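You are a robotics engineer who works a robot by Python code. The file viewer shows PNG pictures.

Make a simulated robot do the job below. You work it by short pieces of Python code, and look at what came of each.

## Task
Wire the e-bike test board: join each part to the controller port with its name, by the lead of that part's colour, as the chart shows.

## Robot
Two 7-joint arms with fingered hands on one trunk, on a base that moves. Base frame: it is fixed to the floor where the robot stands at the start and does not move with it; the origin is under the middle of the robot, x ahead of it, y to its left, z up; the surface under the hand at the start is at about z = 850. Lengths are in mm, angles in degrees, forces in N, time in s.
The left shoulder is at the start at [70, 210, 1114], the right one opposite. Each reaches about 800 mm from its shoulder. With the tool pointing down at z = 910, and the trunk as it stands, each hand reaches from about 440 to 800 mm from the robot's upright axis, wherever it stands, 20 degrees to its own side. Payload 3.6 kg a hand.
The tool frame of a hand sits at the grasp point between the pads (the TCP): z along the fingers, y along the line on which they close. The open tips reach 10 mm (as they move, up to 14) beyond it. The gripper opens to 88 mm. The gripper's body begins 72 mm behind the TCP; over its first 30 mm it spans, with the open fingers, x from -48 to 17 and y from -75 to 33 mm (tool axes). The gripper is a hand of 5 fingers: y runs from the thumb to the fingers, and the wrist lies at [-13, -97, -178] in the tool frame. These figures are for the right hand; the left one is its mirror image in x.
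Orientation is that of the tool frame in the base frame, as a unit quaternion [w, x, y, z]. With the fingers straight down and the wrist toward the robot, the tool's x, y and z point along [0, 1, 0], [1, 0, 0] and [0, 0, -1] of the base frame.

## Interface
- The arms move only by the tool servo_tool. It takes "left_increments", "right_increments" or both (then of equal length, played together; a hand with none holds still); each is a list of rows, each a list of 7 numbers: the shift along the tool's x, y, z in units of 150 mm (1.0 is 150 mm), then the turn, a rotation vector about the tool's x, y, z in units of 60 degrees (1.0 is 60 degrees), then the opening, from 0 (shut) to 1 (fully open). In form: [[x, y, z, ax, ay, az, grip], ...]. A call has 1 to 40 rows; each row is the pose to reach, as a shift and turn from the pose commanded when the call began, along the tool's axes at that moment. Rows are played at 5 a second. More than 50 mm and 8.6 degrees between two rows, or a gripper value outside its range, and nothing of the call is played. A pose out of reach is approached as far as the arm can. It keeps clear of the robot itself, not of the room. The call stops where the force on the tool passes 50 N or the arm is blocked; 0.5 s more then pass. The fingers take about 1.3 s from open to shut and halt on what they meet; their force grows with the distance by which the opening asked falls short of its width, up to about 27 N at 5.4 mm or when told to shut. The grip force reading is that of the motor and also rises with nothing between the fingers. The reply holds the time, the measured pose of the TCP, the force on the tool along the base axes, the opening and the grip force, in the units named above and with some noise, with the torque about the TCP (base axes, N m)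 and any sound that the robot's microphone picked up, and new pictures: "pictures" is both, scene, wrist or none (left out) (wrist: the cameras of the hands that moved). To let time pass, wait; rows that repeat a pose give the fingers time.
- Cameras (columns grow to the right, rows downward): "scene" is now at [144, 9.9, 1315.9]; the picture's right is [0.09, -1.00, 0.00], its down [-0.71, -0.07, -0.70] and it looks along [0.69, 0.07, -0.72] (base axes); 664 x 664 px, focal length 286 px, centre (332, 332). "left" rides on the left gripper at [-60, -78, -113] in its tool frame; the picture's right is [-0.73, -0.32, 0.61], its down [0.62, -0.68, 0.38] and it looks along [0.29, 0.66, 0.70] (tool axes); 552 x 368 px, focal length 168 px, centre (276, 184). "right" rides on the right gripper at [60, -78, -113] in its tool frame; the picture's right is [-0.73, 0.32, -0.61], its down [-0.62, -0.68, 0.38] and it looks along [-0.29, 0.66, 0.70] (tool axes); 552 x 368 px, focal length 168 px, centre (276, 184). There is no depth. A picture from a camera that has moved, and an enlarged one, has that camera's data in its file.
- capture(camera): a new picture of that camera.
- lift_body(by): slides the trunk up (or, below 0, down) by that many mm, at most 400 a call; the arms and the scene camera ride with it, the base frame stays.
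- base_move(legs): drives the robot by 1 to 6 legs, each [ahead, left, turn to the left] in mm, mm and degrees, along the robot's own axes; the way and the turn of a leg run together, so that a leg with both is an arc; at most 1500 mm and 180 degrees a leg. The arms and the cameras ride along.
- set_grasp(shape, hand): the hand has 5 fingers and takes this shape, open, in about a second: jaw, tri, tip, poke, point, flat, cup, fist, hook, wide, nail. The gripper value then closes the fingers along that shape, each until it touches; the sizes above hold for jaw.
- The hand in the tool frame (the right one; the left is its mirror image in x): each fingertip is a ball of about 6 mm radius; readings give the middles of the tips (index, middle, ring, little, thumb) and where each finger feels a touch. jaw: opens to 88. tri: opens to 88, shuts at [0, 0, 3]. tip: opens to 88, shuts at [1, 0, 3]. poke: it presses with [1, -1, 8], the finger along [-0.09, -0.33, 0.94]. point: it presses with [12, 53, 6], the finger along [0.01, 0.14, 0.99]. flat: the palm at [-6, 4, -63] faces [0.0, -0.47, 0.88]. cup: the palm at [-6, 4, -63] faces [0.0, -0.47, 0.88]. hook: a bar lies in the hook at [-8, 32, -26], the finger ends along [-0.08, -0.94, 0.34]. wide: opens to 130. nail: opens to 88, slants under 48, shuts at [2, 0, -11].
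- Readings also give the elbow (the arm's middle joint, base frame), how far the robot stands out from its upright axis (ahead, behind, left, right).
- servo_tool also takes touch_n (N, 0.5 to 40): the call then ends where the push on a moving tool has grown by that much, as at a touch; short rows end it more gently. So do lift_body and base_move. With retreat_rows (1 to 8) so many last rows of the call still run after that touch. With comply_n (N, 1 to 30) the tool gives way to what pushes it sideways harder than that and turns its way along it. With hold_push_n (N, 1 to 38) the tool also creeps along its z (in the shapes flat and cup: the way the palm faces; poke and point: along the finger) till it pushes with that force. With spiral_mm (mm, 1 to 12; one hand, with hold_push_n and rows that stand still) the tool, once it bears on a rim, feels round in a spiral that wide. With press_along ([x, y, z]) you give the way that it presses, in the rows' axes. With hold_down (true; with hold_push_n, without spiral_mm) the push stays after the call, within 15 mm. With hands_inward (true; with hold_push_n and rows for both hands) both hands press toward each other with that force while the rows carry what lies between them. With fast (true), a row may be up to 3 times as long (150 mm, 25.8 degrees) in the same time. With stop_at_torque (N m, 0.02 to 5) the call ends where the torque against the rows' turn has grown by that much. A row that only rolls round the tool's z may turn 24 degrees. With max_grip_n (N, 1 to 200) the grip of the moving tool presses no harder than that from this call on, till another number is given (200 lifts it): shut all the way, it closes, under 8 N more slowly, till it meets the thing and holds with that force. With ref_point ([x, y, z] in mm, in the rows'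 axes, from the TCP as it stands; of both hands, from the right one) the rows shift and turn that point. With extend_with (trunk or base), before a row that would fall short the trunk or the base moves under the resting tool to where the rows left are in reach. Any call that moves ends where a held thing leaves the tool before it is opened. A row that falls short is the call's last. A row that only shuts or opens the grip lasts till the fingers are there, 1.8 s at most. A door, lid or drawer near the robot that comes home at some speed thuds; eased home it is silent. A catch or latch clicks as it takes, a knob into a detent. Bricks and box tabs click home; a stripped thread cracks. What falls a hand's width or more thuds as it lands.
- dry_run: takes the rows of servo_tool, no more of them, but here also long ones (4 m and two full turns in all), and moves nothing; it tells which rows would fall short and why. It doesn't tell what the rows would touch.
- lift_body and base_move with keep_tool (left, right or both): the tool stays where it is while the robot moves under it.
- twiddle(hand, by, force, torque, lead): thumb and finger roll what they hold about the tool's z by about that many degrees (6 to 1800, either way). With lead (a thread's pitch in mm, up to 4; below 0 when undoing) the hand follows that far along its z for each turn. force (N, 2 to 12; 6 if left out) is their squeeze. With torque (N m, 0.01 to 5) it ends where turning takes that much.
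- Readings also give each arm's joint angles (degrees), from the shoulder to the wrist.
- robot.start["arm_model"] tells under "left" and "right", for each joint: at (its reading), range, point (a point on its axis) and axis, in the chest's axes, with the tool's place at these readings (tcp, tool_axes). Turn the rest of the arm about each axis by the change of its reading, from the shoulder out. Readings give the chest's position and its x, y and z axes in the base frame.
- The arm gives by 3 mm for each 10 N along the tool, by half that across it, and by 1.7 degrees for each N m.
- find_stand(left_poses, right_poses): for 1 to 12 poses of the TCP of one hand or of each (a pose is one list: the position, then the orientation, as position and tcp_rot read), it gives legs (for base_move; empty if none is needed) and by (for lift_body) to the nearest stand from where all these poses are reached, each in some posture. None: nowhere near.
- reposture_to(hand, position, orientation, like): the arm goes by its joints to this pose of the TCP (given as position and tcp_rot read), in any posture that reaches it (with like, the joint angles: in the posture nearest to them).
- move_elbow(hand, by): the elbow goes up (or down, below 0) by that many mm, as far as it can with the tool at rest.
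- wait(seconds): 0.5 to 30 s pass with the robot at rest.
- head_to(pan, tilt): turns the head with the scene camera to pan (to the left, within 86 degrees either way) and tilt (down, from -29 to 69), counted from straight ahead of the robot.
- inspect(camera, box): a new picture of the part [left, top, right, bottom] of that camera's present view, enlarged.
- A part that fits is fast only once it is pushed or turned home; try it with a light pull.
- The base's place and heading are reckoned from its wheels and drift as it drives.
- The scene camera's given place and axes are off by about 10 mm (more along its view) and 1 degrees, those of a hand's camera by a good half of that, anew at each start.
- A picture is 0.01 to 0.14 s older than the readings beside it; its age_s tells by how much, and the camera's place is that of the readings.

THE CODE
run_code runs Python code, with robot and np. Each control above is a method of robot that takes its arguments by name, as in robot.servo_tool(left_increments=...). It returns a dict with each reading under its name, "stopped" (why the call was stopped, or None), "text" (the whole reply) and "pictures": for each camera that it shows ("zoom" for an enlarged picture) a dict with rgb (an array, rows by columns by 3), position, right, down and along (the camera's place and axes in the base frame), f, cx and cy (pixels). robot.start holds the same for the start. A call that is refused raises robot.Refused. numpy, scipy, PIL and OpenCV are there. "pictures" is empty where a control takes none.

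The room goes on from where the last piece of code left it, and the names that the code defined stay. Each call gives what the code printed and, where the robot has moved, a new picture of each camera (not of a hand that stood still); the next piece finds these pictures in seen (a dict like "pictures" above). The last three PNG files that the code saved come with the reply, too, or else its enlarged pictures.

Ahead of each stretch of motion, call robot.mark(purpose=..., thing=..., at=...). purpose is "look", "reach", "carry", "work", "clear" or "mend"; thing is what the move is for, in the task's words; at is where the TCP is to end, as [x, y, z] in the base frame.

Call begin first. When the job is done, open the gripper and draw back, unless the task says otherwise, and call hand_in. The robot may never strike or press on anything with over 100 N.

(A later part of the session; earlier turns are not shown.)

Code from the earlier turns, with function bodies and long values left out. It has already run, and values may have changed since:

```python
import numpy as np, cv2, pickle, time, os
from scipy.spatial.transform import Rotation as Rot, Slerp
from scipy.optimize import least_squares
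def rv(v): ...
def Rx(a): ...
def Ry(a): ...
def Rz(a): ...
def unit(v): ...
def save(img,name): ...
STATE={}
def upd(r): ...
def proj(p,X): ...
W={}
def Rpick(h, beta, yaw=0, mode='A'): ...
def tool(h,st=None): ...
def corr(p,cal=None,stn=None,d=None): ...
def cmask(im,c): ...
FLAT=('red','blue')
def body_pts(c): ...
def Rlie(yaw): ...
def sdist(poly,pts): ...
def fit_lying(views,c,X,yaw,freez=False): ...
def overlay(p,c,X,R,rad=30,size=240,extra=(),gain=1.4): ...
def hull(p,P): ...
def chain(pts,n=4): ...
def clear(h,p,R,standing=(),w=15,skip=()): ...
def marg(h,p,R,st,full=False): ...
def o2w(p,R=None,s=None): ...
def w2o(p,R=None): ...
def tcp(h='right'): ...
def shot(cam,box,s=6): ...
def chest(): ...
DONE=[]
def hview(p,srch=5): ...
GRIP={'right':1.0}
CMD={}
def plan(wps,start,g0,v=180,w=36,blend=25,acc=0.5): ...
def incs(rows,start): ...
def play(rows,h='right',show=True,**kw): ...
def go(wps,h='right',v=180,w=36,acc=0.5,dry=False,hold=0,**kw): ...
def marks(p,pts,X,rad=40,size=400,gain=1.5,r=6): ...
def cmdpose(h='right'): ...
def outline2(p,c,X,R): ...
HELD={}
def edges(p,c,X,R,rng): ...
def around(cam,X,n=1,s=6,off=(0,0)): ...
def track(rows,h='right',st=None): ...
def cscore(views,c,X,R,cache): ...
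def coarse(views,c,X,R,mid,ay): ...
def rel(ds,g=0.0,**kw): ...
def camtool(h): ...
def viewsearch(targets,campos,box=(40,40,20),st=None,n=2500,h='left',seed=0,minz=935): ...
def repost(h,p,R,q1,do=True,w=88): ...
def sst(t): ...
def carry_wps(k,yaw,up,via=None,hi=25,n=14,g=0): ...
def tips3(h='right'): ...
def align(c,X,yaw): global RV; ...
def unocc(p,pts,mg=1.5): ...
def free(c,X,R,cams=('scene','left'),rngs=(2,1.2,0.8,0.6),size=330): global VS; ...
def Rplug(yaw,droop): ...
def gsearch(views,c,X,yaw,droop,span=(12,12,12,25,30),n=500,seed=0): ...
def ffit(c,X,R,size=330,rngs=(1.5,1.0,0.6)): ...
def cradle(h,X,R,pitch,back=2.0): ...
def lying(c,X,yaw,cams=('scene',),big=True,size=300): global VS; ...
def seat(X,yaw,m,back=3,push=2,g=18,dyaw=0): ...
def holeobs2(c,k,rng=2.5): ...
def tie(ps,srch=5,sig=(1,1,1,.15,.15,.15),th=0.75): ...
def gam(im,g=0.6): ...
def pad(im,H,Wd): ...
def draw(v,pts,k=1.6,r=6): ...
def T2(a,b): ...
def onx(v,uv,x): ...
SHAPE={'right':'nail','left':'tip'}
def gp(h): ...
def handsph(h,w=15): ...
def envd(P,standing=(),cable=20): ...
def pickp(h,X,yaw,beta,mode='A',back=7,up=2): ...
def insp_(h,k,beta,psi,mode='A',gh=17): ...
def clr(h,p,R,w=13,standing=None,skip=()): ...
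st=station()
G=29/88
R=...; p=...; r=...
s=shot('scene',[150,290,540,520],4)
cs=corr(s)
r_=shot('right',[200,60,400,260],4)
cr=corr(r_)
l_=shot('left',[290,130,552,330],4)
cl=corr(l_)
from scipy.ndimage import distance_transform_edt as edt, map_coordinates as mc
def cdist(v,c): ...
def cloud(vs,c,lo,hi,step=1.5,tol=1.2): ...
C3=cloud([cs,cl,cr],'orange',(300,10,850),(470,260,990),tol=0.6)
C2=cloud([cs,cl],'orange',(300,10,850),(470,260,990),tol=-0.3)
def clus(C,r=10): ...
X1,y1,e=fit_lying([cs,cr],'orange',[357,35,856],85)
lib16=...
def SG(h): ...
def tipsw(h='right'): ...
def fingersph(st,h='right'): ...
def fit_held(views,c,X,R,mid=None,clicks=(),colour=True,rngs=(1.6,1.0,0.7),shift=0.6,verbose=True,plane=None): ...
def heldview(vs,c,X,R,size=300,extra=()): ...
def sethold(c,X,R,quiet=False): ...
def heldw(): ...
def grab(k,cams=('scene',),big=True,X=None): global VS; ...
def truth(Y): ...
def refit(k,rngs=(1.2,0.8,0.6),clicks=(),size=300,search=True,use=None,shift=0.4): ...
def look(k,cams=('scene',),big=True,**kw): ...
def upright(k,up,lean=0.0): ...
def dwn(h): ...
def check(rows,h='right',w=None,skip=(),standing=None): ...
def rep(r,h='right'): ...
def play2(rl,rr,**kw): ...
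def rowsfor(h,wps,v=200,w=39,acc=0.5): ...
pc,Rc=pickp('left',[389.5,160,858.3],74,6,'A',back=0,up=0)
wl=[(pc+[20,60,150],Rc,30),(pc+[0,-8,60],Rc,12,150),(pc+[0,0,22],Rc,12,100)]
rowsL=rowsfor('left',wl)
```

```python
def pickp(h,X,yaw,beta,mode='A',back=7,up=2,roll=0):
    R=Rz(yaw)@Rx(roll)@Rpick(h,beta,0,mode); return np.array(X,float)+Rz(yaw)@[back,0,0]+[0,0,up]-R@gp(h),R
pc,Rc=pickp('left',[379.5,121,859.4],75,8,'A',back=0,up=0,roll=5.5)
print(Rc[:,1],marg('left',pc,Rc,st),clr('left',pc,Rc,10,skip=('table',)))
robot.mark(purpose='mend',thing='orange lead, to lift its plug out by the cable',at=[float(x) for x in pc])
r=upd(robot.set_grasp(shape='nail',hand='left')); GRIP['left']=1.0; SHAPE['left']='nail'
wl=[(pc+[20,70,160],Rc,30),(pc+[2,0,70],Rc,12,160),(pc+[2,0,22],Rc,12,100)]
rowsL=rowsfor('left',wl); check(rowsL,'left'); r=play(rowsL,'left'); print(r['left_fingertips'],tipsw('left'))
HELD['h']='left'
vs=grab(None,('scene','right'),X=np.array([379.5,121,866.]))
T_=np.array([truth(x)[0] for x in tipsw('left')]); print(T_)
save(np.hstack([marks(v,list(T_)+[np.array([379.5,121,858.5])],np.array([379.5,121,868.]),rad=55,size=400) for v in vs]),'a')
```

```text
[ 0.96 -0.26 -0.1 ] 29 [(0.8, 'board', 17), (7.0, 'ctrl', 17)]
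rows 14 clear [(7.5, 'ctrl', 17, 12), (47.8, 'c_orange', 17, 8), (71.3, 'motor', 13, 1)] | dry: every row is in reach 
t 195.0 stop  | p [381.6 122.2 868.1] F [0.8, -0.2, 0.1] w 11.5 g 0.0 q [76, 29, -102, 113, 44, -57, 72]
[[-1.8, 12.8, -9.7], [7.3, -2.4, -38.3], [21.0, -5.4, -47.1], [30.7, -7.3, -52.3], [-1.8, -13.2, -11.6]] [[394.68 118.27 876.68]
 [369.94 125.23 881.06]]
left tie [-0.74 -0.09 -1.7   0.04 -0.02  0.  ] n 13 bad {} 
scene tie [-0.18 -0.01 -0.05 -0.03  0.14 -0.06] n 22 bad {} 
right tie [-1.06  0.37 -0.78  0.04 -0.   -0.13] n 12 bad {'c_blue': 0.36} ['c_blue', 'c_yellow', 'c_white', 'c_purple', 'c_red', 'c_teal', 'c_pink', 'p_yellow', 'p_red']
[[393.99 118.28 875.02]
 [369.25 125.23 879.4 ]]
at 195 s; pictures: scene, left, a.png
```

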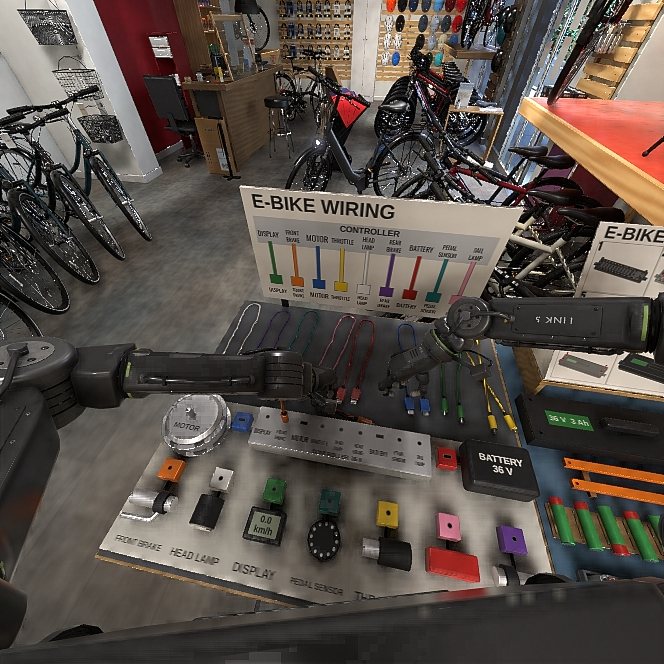

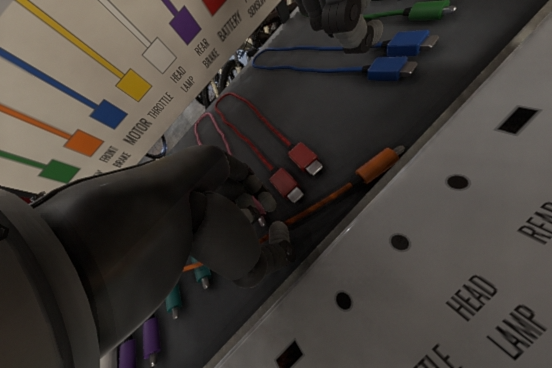

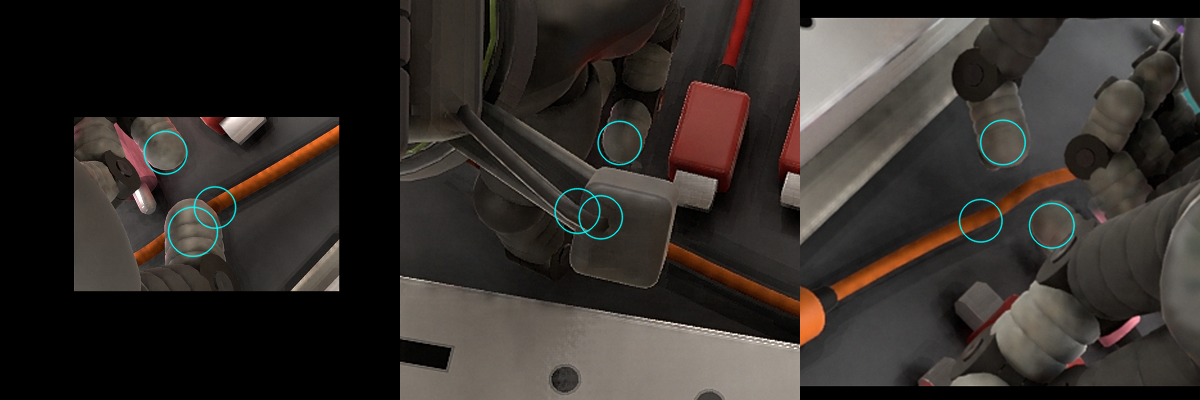

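```python
p,R=tcp('left'); G=12/88
r=play([(p+[-1.8,0,-d],R,G) for d in (5,10,14,17,19)],'left',touch_n=2); print(tipsw('left'))
p,R=tcp('left')
r=play([(p,R,0)],'left',max_grip_n=6); print(r['left_fingertips'])
p,R=tcp('left')
r=play([(p+[2*i,0,10*i],R,0) for i in (1,2,3)],'left',max_grip_n=6); print(r['left_fingertips'])
X=tipsw('left').mean(0)
a=around('right',X+[0,-30,0],1,4); b=around('left',X+[0,-25,0],1,3)
save(np.hstack([gam(a['rgb'])[:360],gam(b['rgb'])[:360]]) if a['rgb'].shape[0]>=360 and b['rgb'].shape[0]>=360 else np.hstack([pad(gam(x['rgb']),368,552) for x in (a,b)]),'a')
```

```text
t 196.5 stop  | p [379.  122.4 849. ] F [0.0, 2.1, -0.4] w 11.5 g 0.0 q [74, 29, -103, 112, 41, -56, 72]
[[392.08 118.48 857.58]
 [367.34 125.44 861.96]]
t 197.8 stop  | p [378.8 122.1 849.3] F [0.1, -0.8, 0.9] w 0.0 g 6.1 q [74, 29, -103, 112, 41, -56, 72]
[[-5.2, 5.6, -10.6], [8.0, -3.6, -41.8], [20.8, -5.9, -47.8], [29.9, -7.5, -54.6], [-2.7, -6.4, -10.8]]
t 199.1 stop  | p [386.  121.3 880.6] F [-0.2, -0.4, -0.8] w 0.0 g 5.7 q [77, 29, -101, 113, 46, -58, 70]
[[-2.3, 4.9, -8.5], [7.0, -2.3, -48.9], [21.4, -4.7, -54.7], [30.8, -5.5, -58.8], [-2.0, -7.0, -11.4]]
at 199 s; pictures: scene, left, a.png
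```

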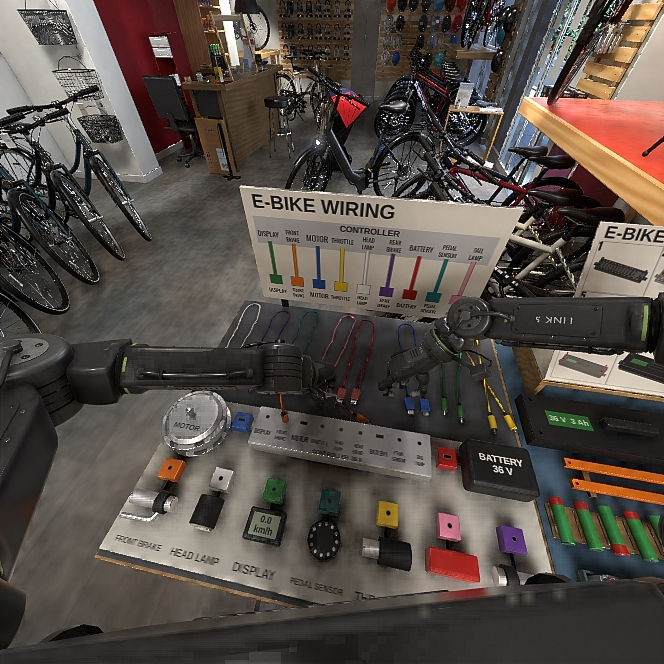

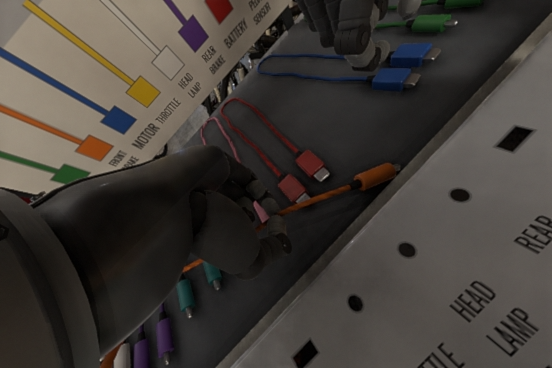

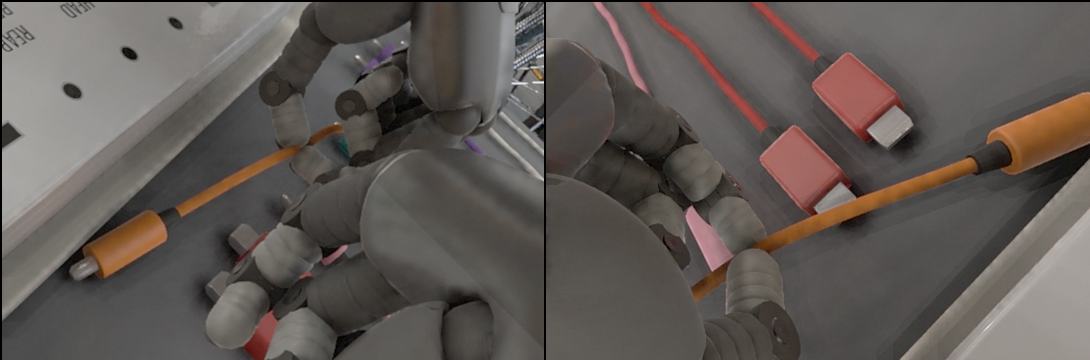

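```python
robot.mark(purpose='mend',thing='second orange plug, laid on the controller top for a proper grasp',at=[325.,115.,894.])
def cab(X,yaw,beta=8,roll=0,h='left'): return pickp(h,X,yaw,beta,'A',back=0,up=0,roll=roll)
wl=[cab([385,110,975],75,roll=3)+(0,),cab([335,92,1000],74)+(0,),cab([322,88,990],74)+(0,)]
rowsL=rowsfor('left',wl,v=150); r=play(rowsL,'left',max_grip_n=6); print(r['left_fingertips'])
X=tipsw('left').mean(0)
a=corr(around('right',X+[-10,-40,-40],1,2.5)); b=corr(around('left',X+[-10,-30,-30],1,2)); c=corr(around('scene',X+[-10,-40,-40],1,4))
print(clus(cloud([a,b],'orange',(260,-30,880),(380,110,1010),tol=-2)).round(0).tolist())
save(np.hstack([pad(gam(x['rgb']),460,552) for x in (a,c)]),'a')
```

```text
t 201.3 stop  | p [322.8  87.7 978.4] F [0.7, -0.3, -0.7] w 0.0 g 6.2 q [90, 28, -99, 134, 47, -70, 86]
[[-2.3, 4.9, -8.5], [7.0, -2.3, -48.9], [21.2, -4.2, -54.9], [30.8, -5.5, -58.8], [-2.0, -7.0, -11.4]]
[[305.0, 38.0, 916.0, 273.0], [304.0, 41.0, 927.0, 32.0], [336.0, 76.0, 954.0, 27.0]]
at 202 s; pictures: scene, left, a.png
```

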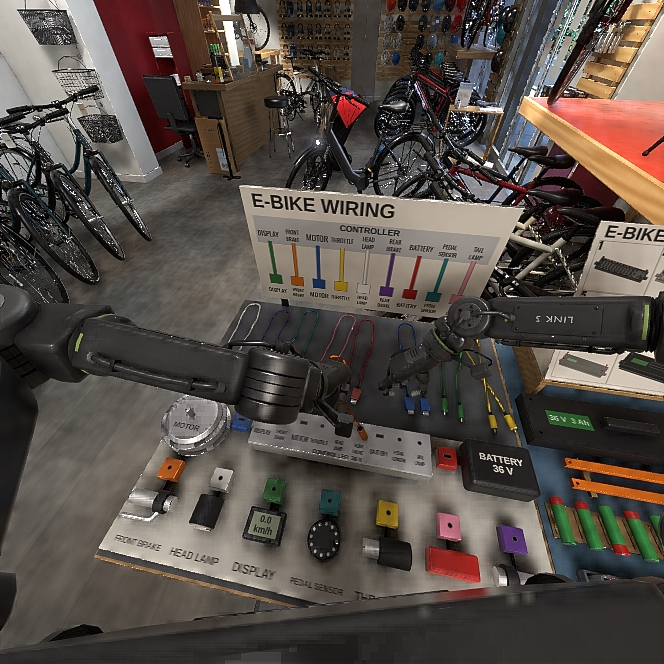

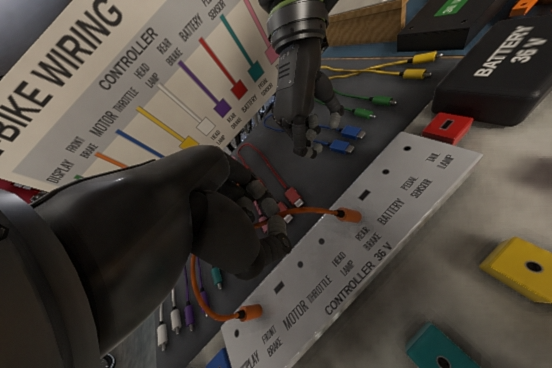

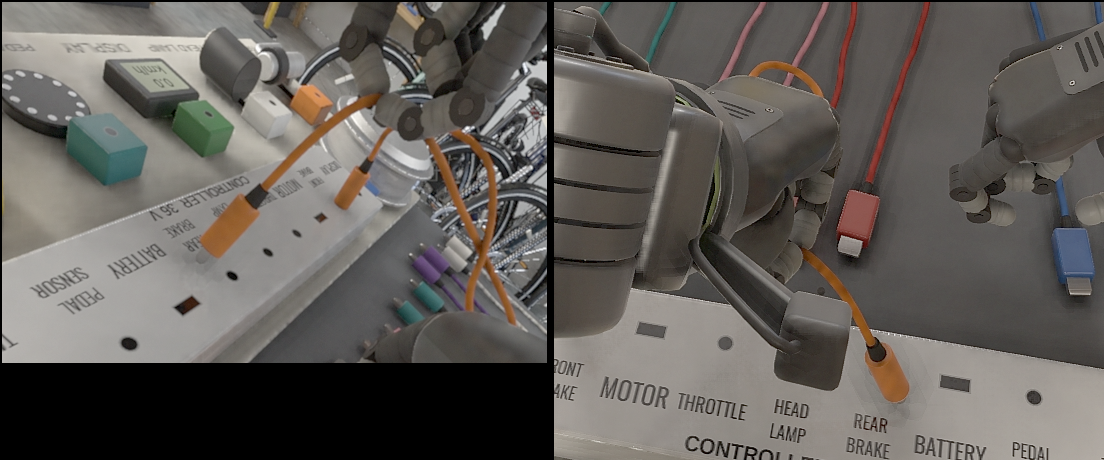

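```python
wl=[cab([326,108,962],74)+(0,),cab([327,122,925],74,roll=-1)+(0,),cab([326,120,909],74,roll=-2)+(0,)]
rowsL=rowsfor('left',wl,v=90); r=play(rowsL,'left',max_grip_n=6,touch_n=None) if False else play(rowsL,'left',max_grip_n=6)
p,R=tcp('left'); r=play([(p,R,26/88)],'left',max_grip_n=200); print(r['left_fingertips'])
vs=grab(None,('scene','right'),X=np.array([302,40,902.]))
X1,y1,e=fit_lying(vs[1:],'orange',[302,40,902],74); print(X1,y1,e)
save(np.hstack([overlay(v,'orange',X1,Rlie(y1),rad=60,size=360) for v in vs]),'a')
```

```text
t 206.7 stop  | p [327.7 119.6 897.9] F [0.4, -0.1, 0.3] w 0.0 g 5.6 q [78, 35, -106, 130, 29, -61, 84]
t 207.9 stop  | p [327.4 119.4 897.8] F [0.1, -0.5, -0.1] w 26.4 g 0.1 q [78, 35, -106, 130, 29, -61, 84]
[[-1.3, 18.5, -10.4], [6.7, -2.7, -38.7], [21.6, -6.7, -47.2], [30.6, -6.8, -53.2], [-2.0, -20.7, -11.5]]
left tie [-1.03 -0.27 -1.33  0.01  0.03  0.03] n 26 bad {} 
scene tie [-0.55 -0.5  -0.06  0.02  0.1  -0.05] n 16 bad {'c_purple': 0.36} 
right tie [-0.69  0.56 -1.06  0.08  0.08 -0.01] n 14 bad {} ['c_yellow', 'c_white', 'c_red', 'c_teal', 'c_pink', 'p_yellow', 'p_red', 'p_teal']
[320.08  39.96 902.  ] 45.519520372749284 0.3747999078768766
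at 208 s; pictures: scene, left, a.png
```

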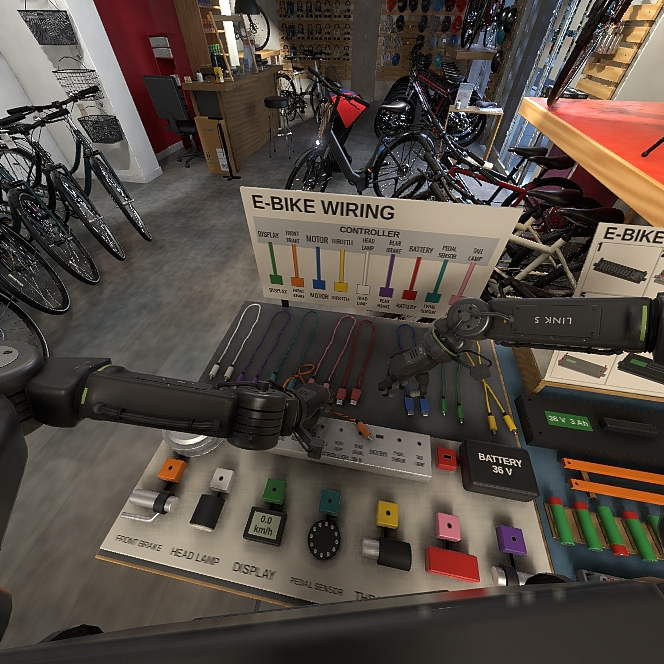

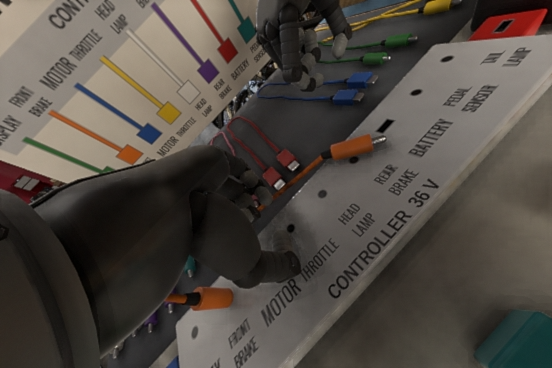

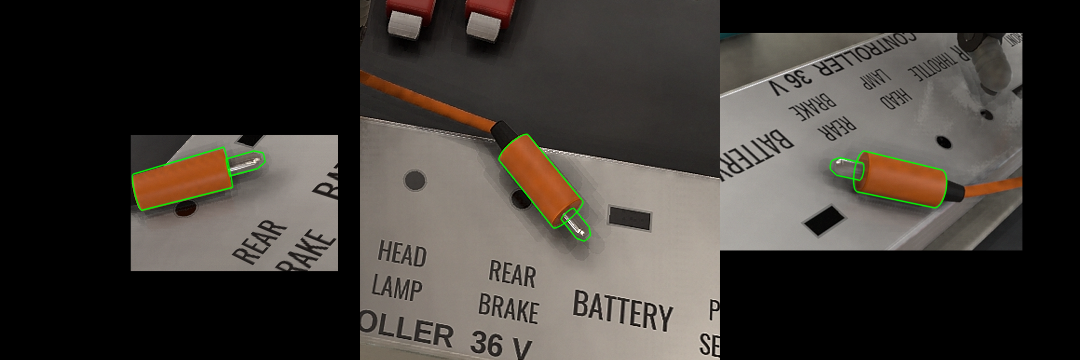

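```python
pk,Rk=pickp('left',X1,y1,24,'A',back=6,up=2,roll=-1)
robot.mark(purpose='reach',thing='second orange plug',at=[float(x) for x in pk])
p,R=tcp('left')
wl=[(p+[2,-15,22],R,26),(pk+[0,8,28],Rk,23),(pk+[0,0,12],Rk,23,80)]
rowsL=rowsfor('left',wl,v=150); check(rowsL,'left'); r=play(rowsL,'left'); print(r['left_fingertips'])
def meas(h,c,X,yaw,cams=('scene',),z=None,size=300):
    HELD['h']=h; vs=grab(None,cams,X=np.array(X,float)+[0,0,4]); z=X[2] if z is None else z
    X0=np.r_[X[:2],z]
    X2,R2=fit_held(vs,c,X0,Rlie(yaw),colour=True,plane=z,shift=0.4,verbose=False); X2=X2+HELD['sh']*0.3; y2=np.degrees(np.arctan2(-R2[1,2],-R2[0,2]))
    T_=np.array([truth(x)[0] for x in tipsw(h)]); q=(T_-X2)@Rlie(y2)
    print('plug',X2,'yaw %.1f'%y2,'shift',HELD['sh'],'tips(up,side,fwd)',q.round(1).tolist())
    save(np.hstack([overlay(v,c,X2,Rlie(y2),size=size,extra=list(T_),rad=34) for v in vs]),'a'); return X2,y2,q
X1,y1,q=meas('left','orange',X1,y1,('scene','right'),z=902)
```

```text
rows 9 clear [(12.4, 'ctrl', 13, 0)] | dry: every row is in reach 
t 210.3 stop  | p [325.6  42.5 904.5] F [-0.9, 0.6, 3.6] w 23.4 g 0.1 q [87, 25, -113, 114, 69, -26, 46]
   > left_touch: [-, -, -, -, [1.0, -15.3, -5.0]]
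[[-0.9, 17.4, -10.1], [6.7, -2.7, -38.7], [21.0, -4.5, -47.1], [29.9, -7.6, -52.0], [-2.7, -17.4, -12.6]]
left tie [-0.43  2.09 -1.15  0.16  0.1  -0.01] n 17 bad {} 
scene tie [-0.27  0.17 -0.04 -0.04  0.13 -0.07] n 21 bad {'c_purple': 0.99} 
right tie [-0.82  0.49 -0.78  0.05  0.04 -0.06] n 13 bad {'c_yellow': 0.64} ['c_yellow', 'c_white', 'c_purple', 'c_red', 'c_teal', 'c_pink', 'p_yellow', 'p_red', 'p_teal']
plug [322.21  51.95 901.76] yaw -10.8 shift [ 0.25  0.03 -0.12] tips(up,side,fwd) [[11.3, -13.3, -20.2], [13.7, 5.5, 9.2]]
at 210 s; pictures: scene, left, a.png
```

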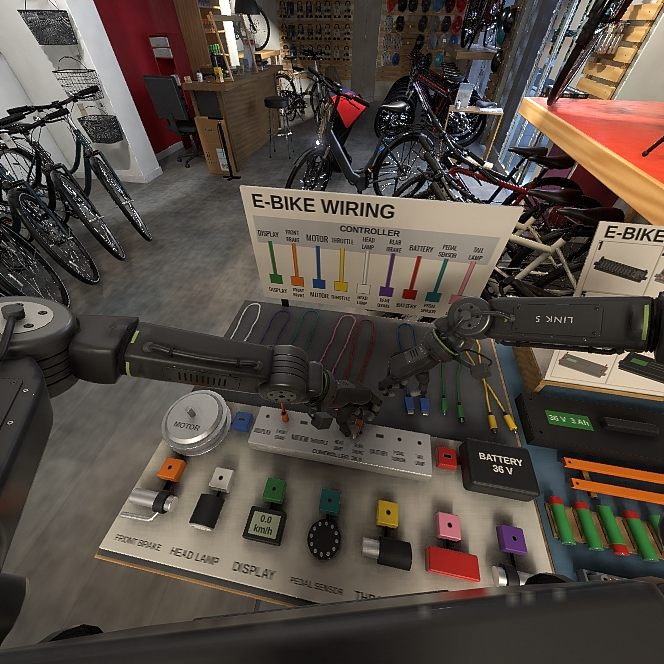

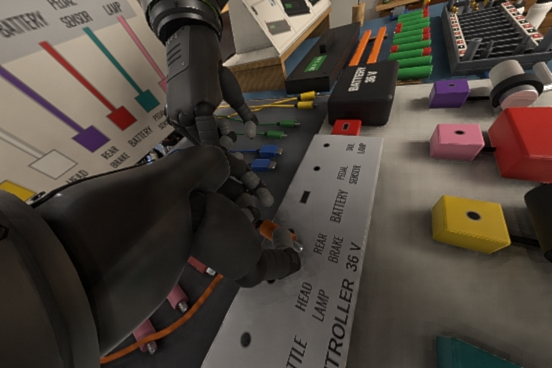

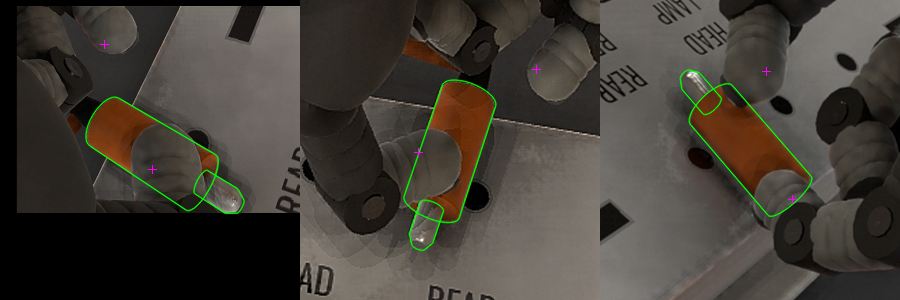

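```python
pk,Rk=pickp('left',X1,y1,24,'A',back=5,up=2,roll=-1)
print(marg('left',pk,Rk,st))
p,R=tcp('left')
wl=[(p+[0,0,9],R,26),(pk+[0,0,19],Rk,28)]
rowsL=rowsfor('left',wl,v=100,acc=0.3); check(rowsL,'left'); track(rowsL,'left')
pr_,Rr_=tcp('right'); rowsR=rowsfor('right',[(pr_+[10,-75,25],Rr_,29)],v=120)
r=play2(rowsL,rowsR)
X1,y1,q=meas('left','orange',X1,y1,('scene','right'),z=902)
```

```text
23
rows 9 clear [(19.0, 'ctrl', 13, 0)] | dry: every row is in reach 
track: max err 0.0 min margin 14 end q [  80.   11. -100.   82.  127.  -67.  -49.] max step 21.0
t 213.5 stop  | p [322.2  49.9 910. ] F [-0.2, -0.5, 0.2] w 27.4 g 0.1 q [77, 12, -97, 83, 123, -68, -47]
t 213.5 stop  | p [ 409.2 -100.9  934.2] F [0.7, 0.4, 0.4] w 29.4 g 0.0 q [105, 68, -125, 107, -50, 56, 114]
left tie [ 0.92  2.66 -1.84 -0.06 -0.08 -0.03] n 11 bad {} 
scene tie [-0.44 -0.4  -0.08  0.01  0.11 -0.05] n 23 bad {} 
right tie [ 0.66 -0.36  0.02  0.13  0.02 -0.09] n 9 bad {} ['c_red', 'c_teal', 'c_pink', 'p_yellow', 'p_red', 'p_teal', 'p_pink']
plug [323.41  59.68 902.15] yaw -11.0 shift [-0.24  0.09  0.19] tips(up,side,fwd) [[17.4, -26.5, -4.1], [16.2, 13.2, -4.3]]
at 214 s; pictures: scene, right, left, a.png
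```

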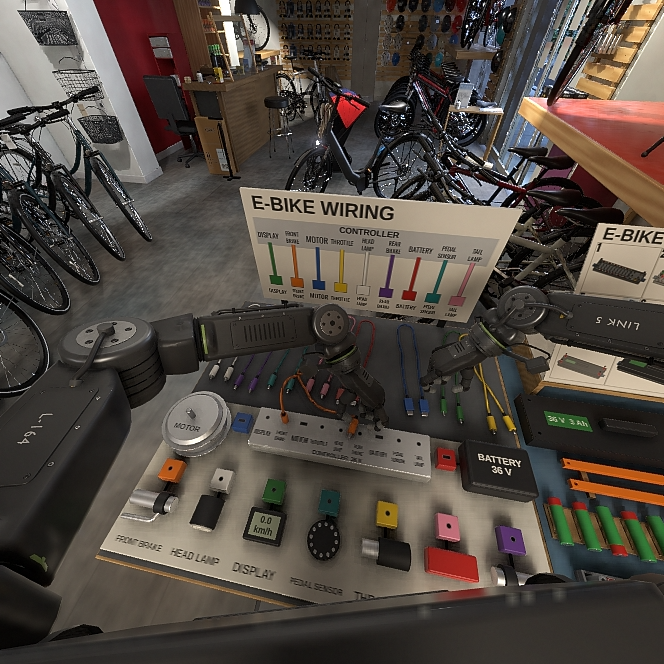

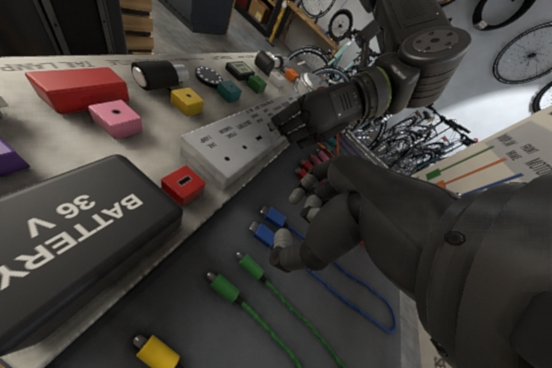

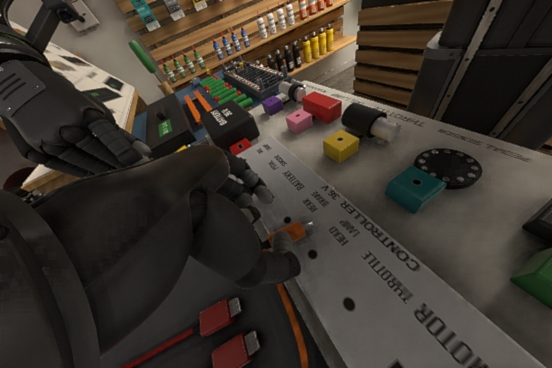

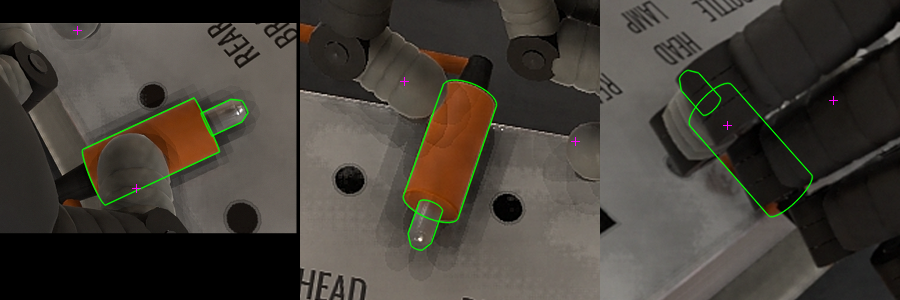

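```python
def pick(h,c,X,yaw,q,back=7,g=26,lift=(8,16,24),grip=10,push=3,h0=2.3):
    p,R=tcp(h); m=q.mean(0); B=Rlie(yaw); lat=B@np.array([0,-m[1],-back-m[2]]); dz=q[:,0].min()-h0+2.0
    n=max(2,int(np.ceil(dz/5))); rows=[(p+lat*min(1,(i+1)/2 if n>2 else 1)+[0,0,-dz*(i+1)/n],R,g/88) for i in range(n)]
    if np.linalg.norm(lat)>4: rows=[(p+lat*0.8,R,g/88)]+[(p+lat+[0,0,-dz*(i+1)/n],R,g/88) for i in range(n)]
    r=play(rows,h,touch_n=2.5,max_grip_n=5); T0=tipsw(h)
    p,R=tcp(h); r=play([(p,R,0)]*2,h,hold_push_n=push,press_along=dwn(h),max_grip_n=5); print(r[h+'_fingertips'][0],r[h+'_fingertips'][4])
    HELD['h']=h; HELD['h0']=2.2; p,R=tcp(h); mid=tipsw(h).mean(0); Xc=mid-B@np.array([2.2,0,-back]); sethold(c,Xc,B,quiet=True)
    if lift: r=play([(p+[0,0,d],R,0) for d in lift],h,max_grip_n=grip); print(r[h+'_fingertips'][0],r[h+'_fingertips'][4])
    return r
r=pick('left','orange',X1,y1,q,back=6)
X,Rp=look(None,('scene',))
```

```text
t 215.2 stop  | p [325.3  54.8 892.9] F [-0.6, 1.3, -0.2] w 26.8 g 0.1 q [77, 12, -99, 82, 124, -68, -50]
t 217.4 stop  | p [325.5  56.1 891.2] F [0.8, -0.4, 3.2] w 8.5 g 4.6 q [77, 12, -99, 82, 124, -68, -50]
   > left_touch: [[-3.0, 3.8, -10.0], -, -, -, [-1.9, -9.2, -10.6]]
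[-2.9, 7.9, -10.8] [-2.3, -13.4, -12.0]
t 218.7 stop  | p [325.6  54.7 915.4] F [0.3, 1.0, 0.2] w 7.2 g 10.2 q [79, 12, -98, 84, 125, -69, -47]
   > left_touch: [[-3.9, 4.6, -9.6], -, -, -, [-2.0, -9.3, -10.5]]
[-2.9, 6.5, -11.0] [-2.3, -13.4, -12.0]
left tie [ 0.64  2.98 -1.35  0.05 -0.16 -0.05] n 7 bad {} 
scene tie [-0.31  0.18  0.04 -0.05  0.12 -0.07] n 23 bad {} 
coarse [ 4.19 -5.55  2.59 -1.78  0.34]
fit pts [('l', 0, 43), ('l', 1, 24), ('s', 0, 20)] shift [-0.2  -0.6  -0.09] sd [0.14 0.05 0.2  0.57 1.13]
held: pitch 29.4 skew 1.8 pinch in plug (h,side,fwd) [ 0.45  0.02 -6.28]
at 219 s; pictures: scene, left, a.png
```

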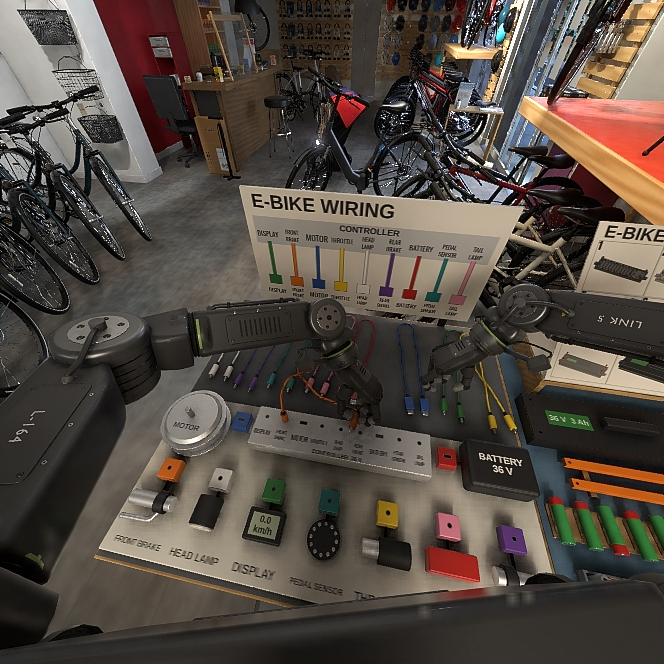

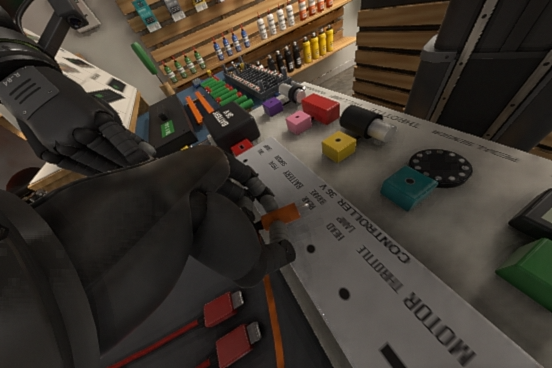

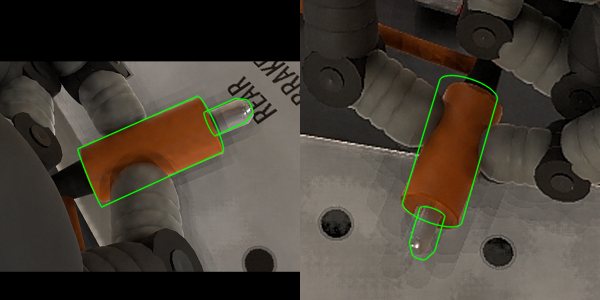

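```python
from scipy.interpolate import BSpline
def bsp(P,n):
    P=np.array(P,float); k=min(3,len(P)-1); t=np.r_[[0]*k,np.linspace(0,1,len(P)-k+1),[1]*k]; u=BSpline(t,P,k)(np.linspace(0,1,200))
    s=np.r_[0,np.cumsum(np.linalg.norm(np.diff(u,axis=0),axis=1))]; ss=np.linspace(0,s[-1],n+1); return np.stack([np.interp(ss,s,u[:,i]) for i in range(3)],1)
def carry(k,psi,via,up=8,n=16,t0=0.05,t1=0.92,yawfirst=1.0,g=0,dpitch=0):
    h=HELD['h']; X,R=heldw(); yaw0=np.degrees(np.arctan2(R[2,1]*0-R[0,1],R[1,1])); Rend=Rz(psi)@Ry(-90+dpitch)@Rlie(0)
    base=lambda a,b:Rz(a)@Ry(-b)@Rlie(0); E=base(yaw0,0).T@R; ev=Rot.from_matrix(E).as_rotvec()
    P=bsp([X]+[np.array(v,float) for v in via]+[W[k]+[0,0,23.6+up+22],W[k]+[0,0,23.6+up]],n); out=[]
    for i in range(1,n+1):
        u=np.clip((i/n-t0)/(t1-t0),0,1); Rp=base(yaw0+(psi-yaw0)*u**(1/yawfirst),(90-dpitch)*u**yawfirst)@rv(ev*(1-u)); Rt=Rp@HELD['R'].T; out.append((P[i]-Rt@HELD['X'],Rt,g))
    return out
p,Rt=tcp('left'); B=Rlie(y1); sethold('orange',tipsw('left').mean(0)-B@np.array([2.2,0,-6.3]),B)
for psi in (-35,-22):
    wps=carry('p_orange',psi,[(300,65,975),(235,130,1010),(215,260,1000),(198,360,955)],up=12)
    rows=rowsfor('left',wps,v=170); check(rows,'left'); track(rows,'left')
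```

```text
held: pitch 24.1 skew -0.4 pinch in plug (h,side,fwd) [ 2.2  0.  -6.3]
rows 16 clear [(27.8, 'motor', 16, 15), (31.5, 'ctrl', 13, 0), (74.9, 'c_orange', 17, 4)] | dry: left hand would fall short: row 14, 15, 16 (row 14: joint 3, 7 at its end (1 is at the shoulder); short by 8.0 mm and 2.0 degrees; another posture of the arm reaches the last pose; with extend_with the robot looks for a place from which the rows are in reach) 
track: max err 28.4 min margin 1 end q [ 120.  105. -146.  121.  141.  -61. -171.] max step 38.0
rows 16 clear [(30.8, 'parts', 5, 15), (31.5, 'ctrl', 13, 0), (35.0, 'motor', 13, 14)] | dry: left hand would fall short: row 9, 10 (row 9: joint 4 at its end (1 is at the shoulder); short by 10.0 mm and 3.0 degrees; another posture of the arm reaches the last pose; with extend_with the robot looks for a place from which the rows are in reach) 
track: max err 14.6 min margin 1 end q [ 117.  111. -146.  124.  141.  -52. -171.] max step 31.0
at 219 s; pictures: scene
```

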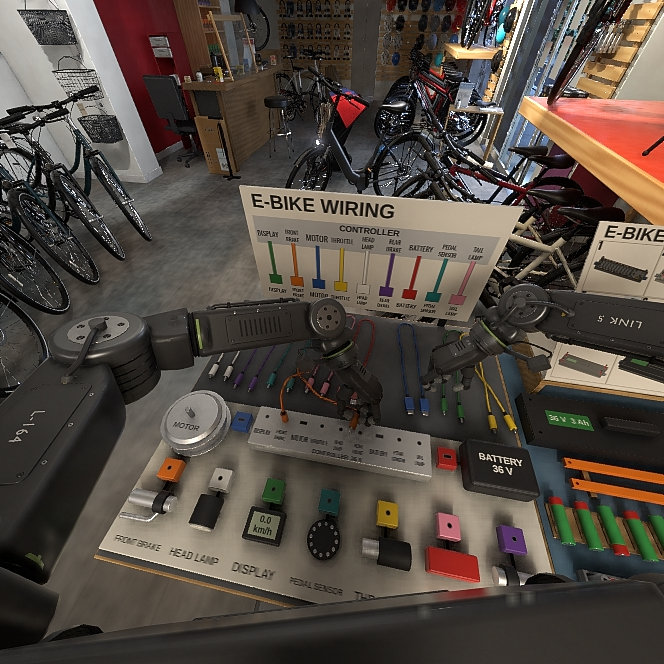

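```python
def iks(h,p,R,st_=None,n=24,seed=0):
    if st_ is None: pc,Rc=chest()
    else: pc,Rc=np.array([st_[0],st_[1],st_[3]]),Rz(st_[2])
    A=ARM[h]; rng=np.random.default_rng(seed); out=[]
    for i in range(n):
        q0=A.lo+(A.hi-A.lo)*(0.15+0.7*rng.random(7)); q,e,m,P=A.ik(Rc.T@(p-pc),Rc.T@R,q0,it=70,center=8)
        if e<0.5 and not any(np.abs(q-o[1]).max()<25 for o in out): out.append((round(m),q.round(0),(pc+Rc@P[3]).round(0)))
    return sorted(out,key=lambda o:-o[0])
print(ARM['left'].lo,ARM['left'].hi,ARM['right'].lo,ARM['right'].hi)
for psi in (-40,-25,-10):
    pe,Re=carry('p_orange',psi,[],up=12)[-1][:2]; print(psi)
    for o in iks('left',pe,Re)[:4]: print('  ',o)
print(STATE['left_joint angles'])
```

```text
[ -66.  -23. -147.    2. -164.  -81. -172.] [170. 147. 147. 144. 164.  81. 172.] [ -66.  -23. -147.    2. -164.  -81. -172.] [170. 147. 147. 144. 164.  81. 172.]
-40
   (18, array([ 58.,  90., -96., 111., -20.,  63., -15.]), array([ -88.,  551., 1179.]))
   (16, array([-38.,  85.,   4., 111., -25.,  65., -10.]), array([-100.,  547., 1161.]))
   (2, array([ -28.,   63.,   11.,  111.,  133.,  -79., -170.]), array([-137.,  505., 1062.]))
-25
   (25, array([  61.,   96., -103.,  119.,  -12.,   48.,  -19.]), array([-117.,  544., 1193.]))
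   (25, array([-23., 104., -30., 119.,  11.,  48., -40.]), array([ -61.,  551., 1244.]))
   (19, array([-45.,  62.,  22., 119., -45.,  62.,  11.]), array([-175.,  496., 1082.]))
   (10, array([ -38.,   52.,   23.,  119.,  126.,  -71., -161.]), array([-180.,  467., 1039.]))
-10
   (17, array([  56.,  101., -104.,  127.,    4.,   34.,  -31.]), array([-136.,  538., 1207.]))
   (17, array([ -43.,   41.,   29.,  127.,  116.,  -62., -152.]), array([-213.,  419., 1015.]))
   (17, array([-46.,  45.,  28., 127., -61.,  58.,  26.]), array([-215.,  434., 1033.]))
   (17, array([-20., 108., -40., 127.,  37.,  41., -62.]), array([ -61.,  548., 1261.]))
[79.0, 12.4, -97.5, 83.9, 124.6, -68.6, -47.3]
at 219 s; pictures: none, as the robot has not moved
```

```python
lib17='''
def qnow(h): return np.array(STATE[h+'_joint angles'],float)
def fkw(h,q):
    pc,Rc=chest(); p,R,P=ARM[h].fk(q); return pc+Rc@p,Rc@R
def ikw(h,p,R,q0,center=0):
    pc,Rc=chest(); return ARM[h].ik(Rc.T@(p-pc),Rc.T@R,q0,center=center)[:3]
def jpath(h,curve,pe,Re,q1,off=np.zeros(3),g=None,qvia=None,ease=(0.0,1.0),q0=None,start=None):
    """curve: n+1 world points for the tool point 'off'; joints go from now to q1; returns waypoints"""
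    A=ARM[h]; pc,Rc=chest(); p0,R0=tcp(h) if start is None else start; q0=ikw(h,p0,R0,qnow(h) if q0 is None else q0)[0]; q1=ikw(h,pe,Re,q1)[0]; n=len(curve)-1; out=[]; Q=[]
    wt=np.array([1,1,1,1,.25,.35,.25])
    for i in range(1,n+1):
        u=np.clip((i/n-ease[0])/(ease[1]-ease[0]),0,1); q=q0+(q1-q0)*u if qvia is None else (1-u)**2*q0+2*u*(1-u)*(2*np.array(qvia)-0.5*(q0+q1))+u*u*q1
        Rw=A.fk(q)[1]; tg=Rc.T@(curve[i]-pc)
        for it in range(25):
            p,R,P,J=A.fk(q,True); e=np.r_[tg-R@off-p,200*Rot.from_matrix(Rw@R.T).as_rotvec()]; Ww=np.diag([1,1,1,.35,.35,.35]); Jw=Ww@J
            dq=np.degrees(Jw.T@np.linalg.solve(Jw@Jw.T+300*np.eye(6),Ww@e)); q=np.clip(q+np.clip(dq,-8,8),A.lo+6,A.hi-6)
        R=Rc@A.fk(q)[1]
        if i==n or u==1: R=Re
        if u==0: R=R0
        Q.append(q); out.append((curve[i]-R@off,R,g[i-1] if isinstance(g,(list,tuple,np.ndarray)) else g))
    return out,np.array(Q)
def carryj(k,psi,via,q1=None,up=8,n=16,ease=(0.04,0.93),dpitch=0,qvia=None):
    h=HELD['h']; X,R=heldw(); Rend=Rz(psi)@Ry(-90+dpitch)@Rlie(0); Re=Rend@HELD['R'].T; Xe=W[k]+[0,0,23.6+up]; pe=Xe-Re@HELD['X']
    if q1 is None: q1=bestq(h,pe,Re)
    P=bsp([X]+[np.array(v,float) for v in via]+[Xe+[0,0,22],Xe],n)
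    return jpath(h,P,pe,Re,q1,HELD['X'],0,qvia,ease)
def bestq(h,p,R,q0=None,st_=None,n=16):
    q0=qnow(h) if q0 is None else q0; S=iks(h,p,R,st_,n); q,e,m=ikw(h,p,R,q0,center=8) if st_ is None else (None,9,0)
    if e<0.5: S.append((m,q.round(0),None))
    S=sorted(S,key=lambda o:np.linalg.norm((o[1]-q0)*[1,1,1,1,.6,.6,.6])-4*min(o[0],20)); print('goal q',[(round(o[0]),o[1].astype(int).tolist()) for o in S[:2]]); return S[0][1]
'''
open('lib17.py','w').write(lib17); exec(lib17)
wps,Q=carryj('p_orange',-25,[(300,65,975),(245,130,1005),(225,260,1000),(198,360,955)],q1=np.array([61,96,-103,119,-12,48,-19.]),up=12)
for (p,R,g),q in list(zip(wps,Q))[1::2]: print((p+R@HELD['X']).round(0),(R@HELD['R'])[:,2],R[:,2],q.round(0))
rows=rowsfor('left',wps,v=170); check(rows,'left'); track(rows,'left')
```

```text
[298.  74. 966.] [-0.98  0.01 -0.21] [-0.21  0.04 -0.98] [ 88.  24. -99. 108. 110. -54. -26.]
[270. 108. 990.] [-0.84 -0.17 -0.52] [ 0.11  0.07 -0.99] [ 89.  38. -96. 134.  74. -52.   7.]
[248. 153. 999.] [-0.54 -0.35 -0.76] [ 0.33  0.28 -0.9 ] [ 79.  56. -89. 138.  46. -60.  13.]
[ 235.  202. 1000.] [-0.22 -0.04 -0.97] [ 0.33  0.78 -0.53] [ 52. 136. -76. 138.  31. -10.  -4.]
[225. 251. 994.] [-0.23  0.01 -0.97] [ 0.69  0.44 -0.58] [  76.  109. -113.  138.    9.   -8.  -13.]
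[214. 299. 981.] [-0.04 -0.01 -1.  ] [ 0.9   0.03 -0.44] [  63.  104. -105.  138.   16.   15.  -32.]
[203. 344. 960.] [ 0.02 -0.03 -1.  ] [ 0.87 -0.3  -0.38] [  62.  102. -101.  130.   -8.   39.  -17.]
[199. 367. 920.] [-0.  0. -1.] [ 0.82 -0.4  -0.41] [  61.   96. -103.  119.  -12.   48.  -19.]
rows 29 clear [(30.5, 'motor', 13, 28), (31.4, 'ctrl', 0, 0), (56.0, 'parts', 69, 24)] | dry: left hand would fall short: row 9, 10, 11, 12, 13, 14, 15, 16, 17, 18, 19, 20, 21, 22, 23, 24, 25, 26, 27, 28, 29 (row 9: joint 4 at its end (1 is at the shoulder); short by 15.0 mm and 8.0 degrees; another posture of the arm reaches the last pose; with extend_with the robot looks for a place from which the rows are in reach) 
track: max err 108.5 min margin 1 end q [ 102.  100. -139.  119.  -21.   50.  -10.] max step 77.0
at 219 s; pictures: scene
```

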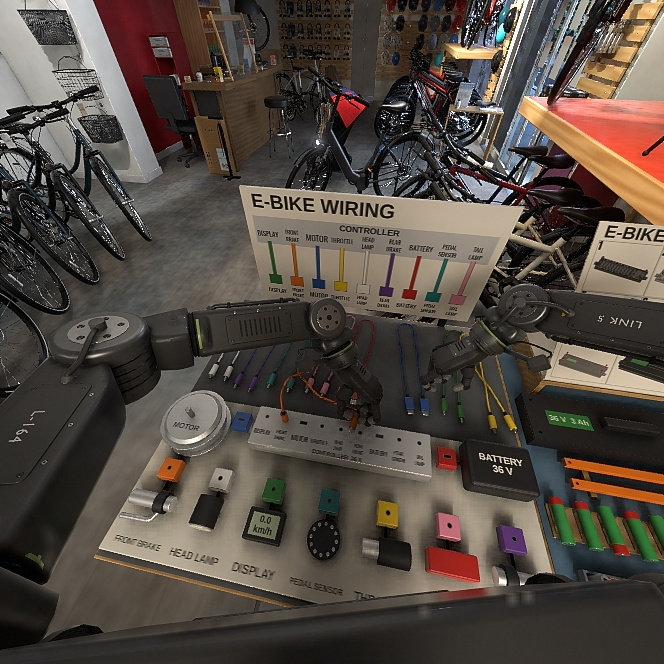

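```python
lib18='''
def fkb(A,Q):
    n=len(Q); R=np.tile(np.eye(3),(n,1,1)); t=np.zeros((n,3)); P=[]
    for i in range(7):
        P.append(R@A.P[i]+t); a=np.radians(Q[:,i]-A.at[i])[:,None,None]; Ri=np.eye(3)+np.sin(a)*A.K[i]+(1-np.cos(a))*A.K2[i]
        t=np.einsum('nij,nj->ni',R,A.P[i]-Ri@A.P[i])+t; R=R@Ri
    return R@A.tcp+t,R@A.R0,np.stack(P,1)
def jopt(h,curve,pe,Re,q1,off=np.zeros(3),g=None,wc=(0.02,0.02,0.06),q0=None,start=None,safe=25,m=4,lim=14,w=20,standing=None):
    """smooth joint path from now to q1, tool point 'off' near the curve, clear of the room"""
    A=ARM[h]; pc,Rc=chest(); p0,R0=tcp(h) if start is None else start; q0=ikw(h,p0,R0,qnow(h) if q0 is None else q0)[0]; q1=ikw(h,pe,Re,q1)[0]; n=len(curve)-1
    u=np.linspace(0,1,n+1); kn=np.r_[[0]*3,np.linspace(0,1,m),[1]*3]; B=BSpline.design_matrix(u,kn,3).toarray(); gre=np.array([kn[i+1:i+4].mean() for i in range(m+2)])
    C0=q0+(q1-q0)*gre[:,None]; S=handsph(h,w); S=S[np.r_[0:len(S)-7:3,len(S)-7:len(S)]]; sd=DONE if standing is None else standing
    def dist(p,R):
        P=(p[:,None]+np.einsum('nij,kj->nki',R,S[:,:3])).reshape(-1,3); return (np.min(list(envd(P,sd).values()),0).reshape(len(p),-1)-S[:,3]).min(1)
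    d0,d1=dist(np.array([p0,pe]),np.array([R0,Re])); need=np.minimum(safe,np.minimum(d0+u*150,d1+(1-u)*150))
    m0=np.minimum(q0-A.lo,A.hi-q0); m1=np.minimum(q1-A.lo,A.hi-q1); L=np.minimum(lim,np.minimum(m0+u[:,None]*60,m1+(1-u[:,None])*60))
    def ev(x):
        C=C0.copy(); C[1:-1]+=x.reshape(m,7); Q=B@C; p,R,P=fkb(A,Q); return Q,p@Rc.T+pc,Rc@R
    def res(x):
        Q,p,R=ev(x); X=p+R@off; dR=Rot.from_matrix(R[1:]@R[:-1].transpose(0,2,1)).as_rotvec(degrees=True)
        return np.r_[((X-curve)*wc).ravel(),(np.diff(Q,axis=0)*[1,1,1,1,.6,.6,.6]*0.05).ravel(),(np.diff(Q,2,axis=0)*0.2).ravel(),dR.ravel()*0.2,np.maximum(0,L-np.minimum(Q-A.lo,A.hi-Q)).ravel()*0.6,np.maximum(0,need-dist(p,R))*0.3]
    s=least_squares(res,np.zeros(m*7),max_nfev=25,diff_step=None,x_scale=10); Q,p,R=ev(s.x)
    p=p+(1-u)[:,None]*(p0-p[0])+u[:,None]*(pe-p[-1]); R[-1]=Re
    return [(p[i],R[i],g[i-1] if isinstance(g,(list,tuple,np.ndarray)) else g) for i in range(1,n+1)],Q[1:]
def carryj(k,psi,via,q1=None,up=8,n=18,dpitch=0,drop=15,**kw):
    h=HELD['h']; X,R=heldw(); Rend=Rz(psi)@Ry(-90+dpitch)@Rlie(0); Re=Rend@HELD['R'].T; Xe=W[k]+[0,0,23.6+up+drop]; pe=Xe-Re@HELD['X']
    if q1 is None: q1=bestq(h,pe,Re)
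    P=bsp([X]+[np.array(v,float) for v in via]+[Xe],n); wps,Q=jopt(h,P,pe,Re,q1,HELD['X'],0,**kw)
    return wps+[(pe-[0,0,drop],Re,0,80)],Q
def showp(wps,Q,off=None,step=3):
    off=HELD['X'] if off is None else off
    for (p,R,*_),q in list(zip(wps,Q))[step-1::step]: print('  ',(p+R@off).round(0),'z',R[:,2].round(1),q.round(0).astype(int).tolist())
'''
open('lib18.py','w').write(lib18); exec(lib18)
t0=time.time()
wps,Q=carryj('p_orange',-25,[(320,70,975),(280,150,1010),(250,270,1000),(205,355,965)],q1=np.array([61,96,-103,119,-12,48,-19.]),up=12)
print(time.time()-t0); showp(wps,Q,step=2)
rows=rowsfor('left',wps,v=170); check(rows,'left'); track(rows,'left')
```

```text
3.1657097339630127
   [308.  69. 966.] z [-0.1 -0.  -1. ] [90, 26, -102, 110, 112, -45, -35]
   [312.  89. 980.] z [ 0.2 -0.2 -1. ] [98, 35, -111, 124, 93, -25, -23]
   [324. 122. 993.] z [ 0.4 -0.3 -0.9] [104, 44, -122, 129, 70, -7, -12]
   [ 323.  169. 1004.] z [ 0.6 -0.4 -0.7] [106, 56, -130, 131, 46, 8, -4]
   [ 300.  219. 1002.] z [ 0.7 -0.4 -0.6] [104, 70, -133, 130, 23, 21, 2]
   [267. 264. 988.] z [ 0.7 -0.5 -0.5] [98, 82, -131, 129, 5, 32, 4]
   [237. 301. 978.] z [ 0.8 -0.4 -0.4] [89, 92, -122, 128, -6, 41, 2]
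   [216. 336. 967.] z [ 0.8 -0.4 -0.4] [77, 97, -111, 125, -12, 46, -4]
   [199. 367. 935.] z [ 0.8 -0.4 -0.4] [62, 98, -101, 121, -13, 49, -16]
rows 20 clear [(29.5, 'ctrl', 13, 0), (30.5, 'motor', 13, 19), (48.9, 'c_orange', 17, 8)] | dry: every row is in reach 
track: max err 0.0 min margin 1 end q [ -43.   59.   22.  119.  132.  -65. -166.] max step 41.0
at 219 s; pictures: scene
```

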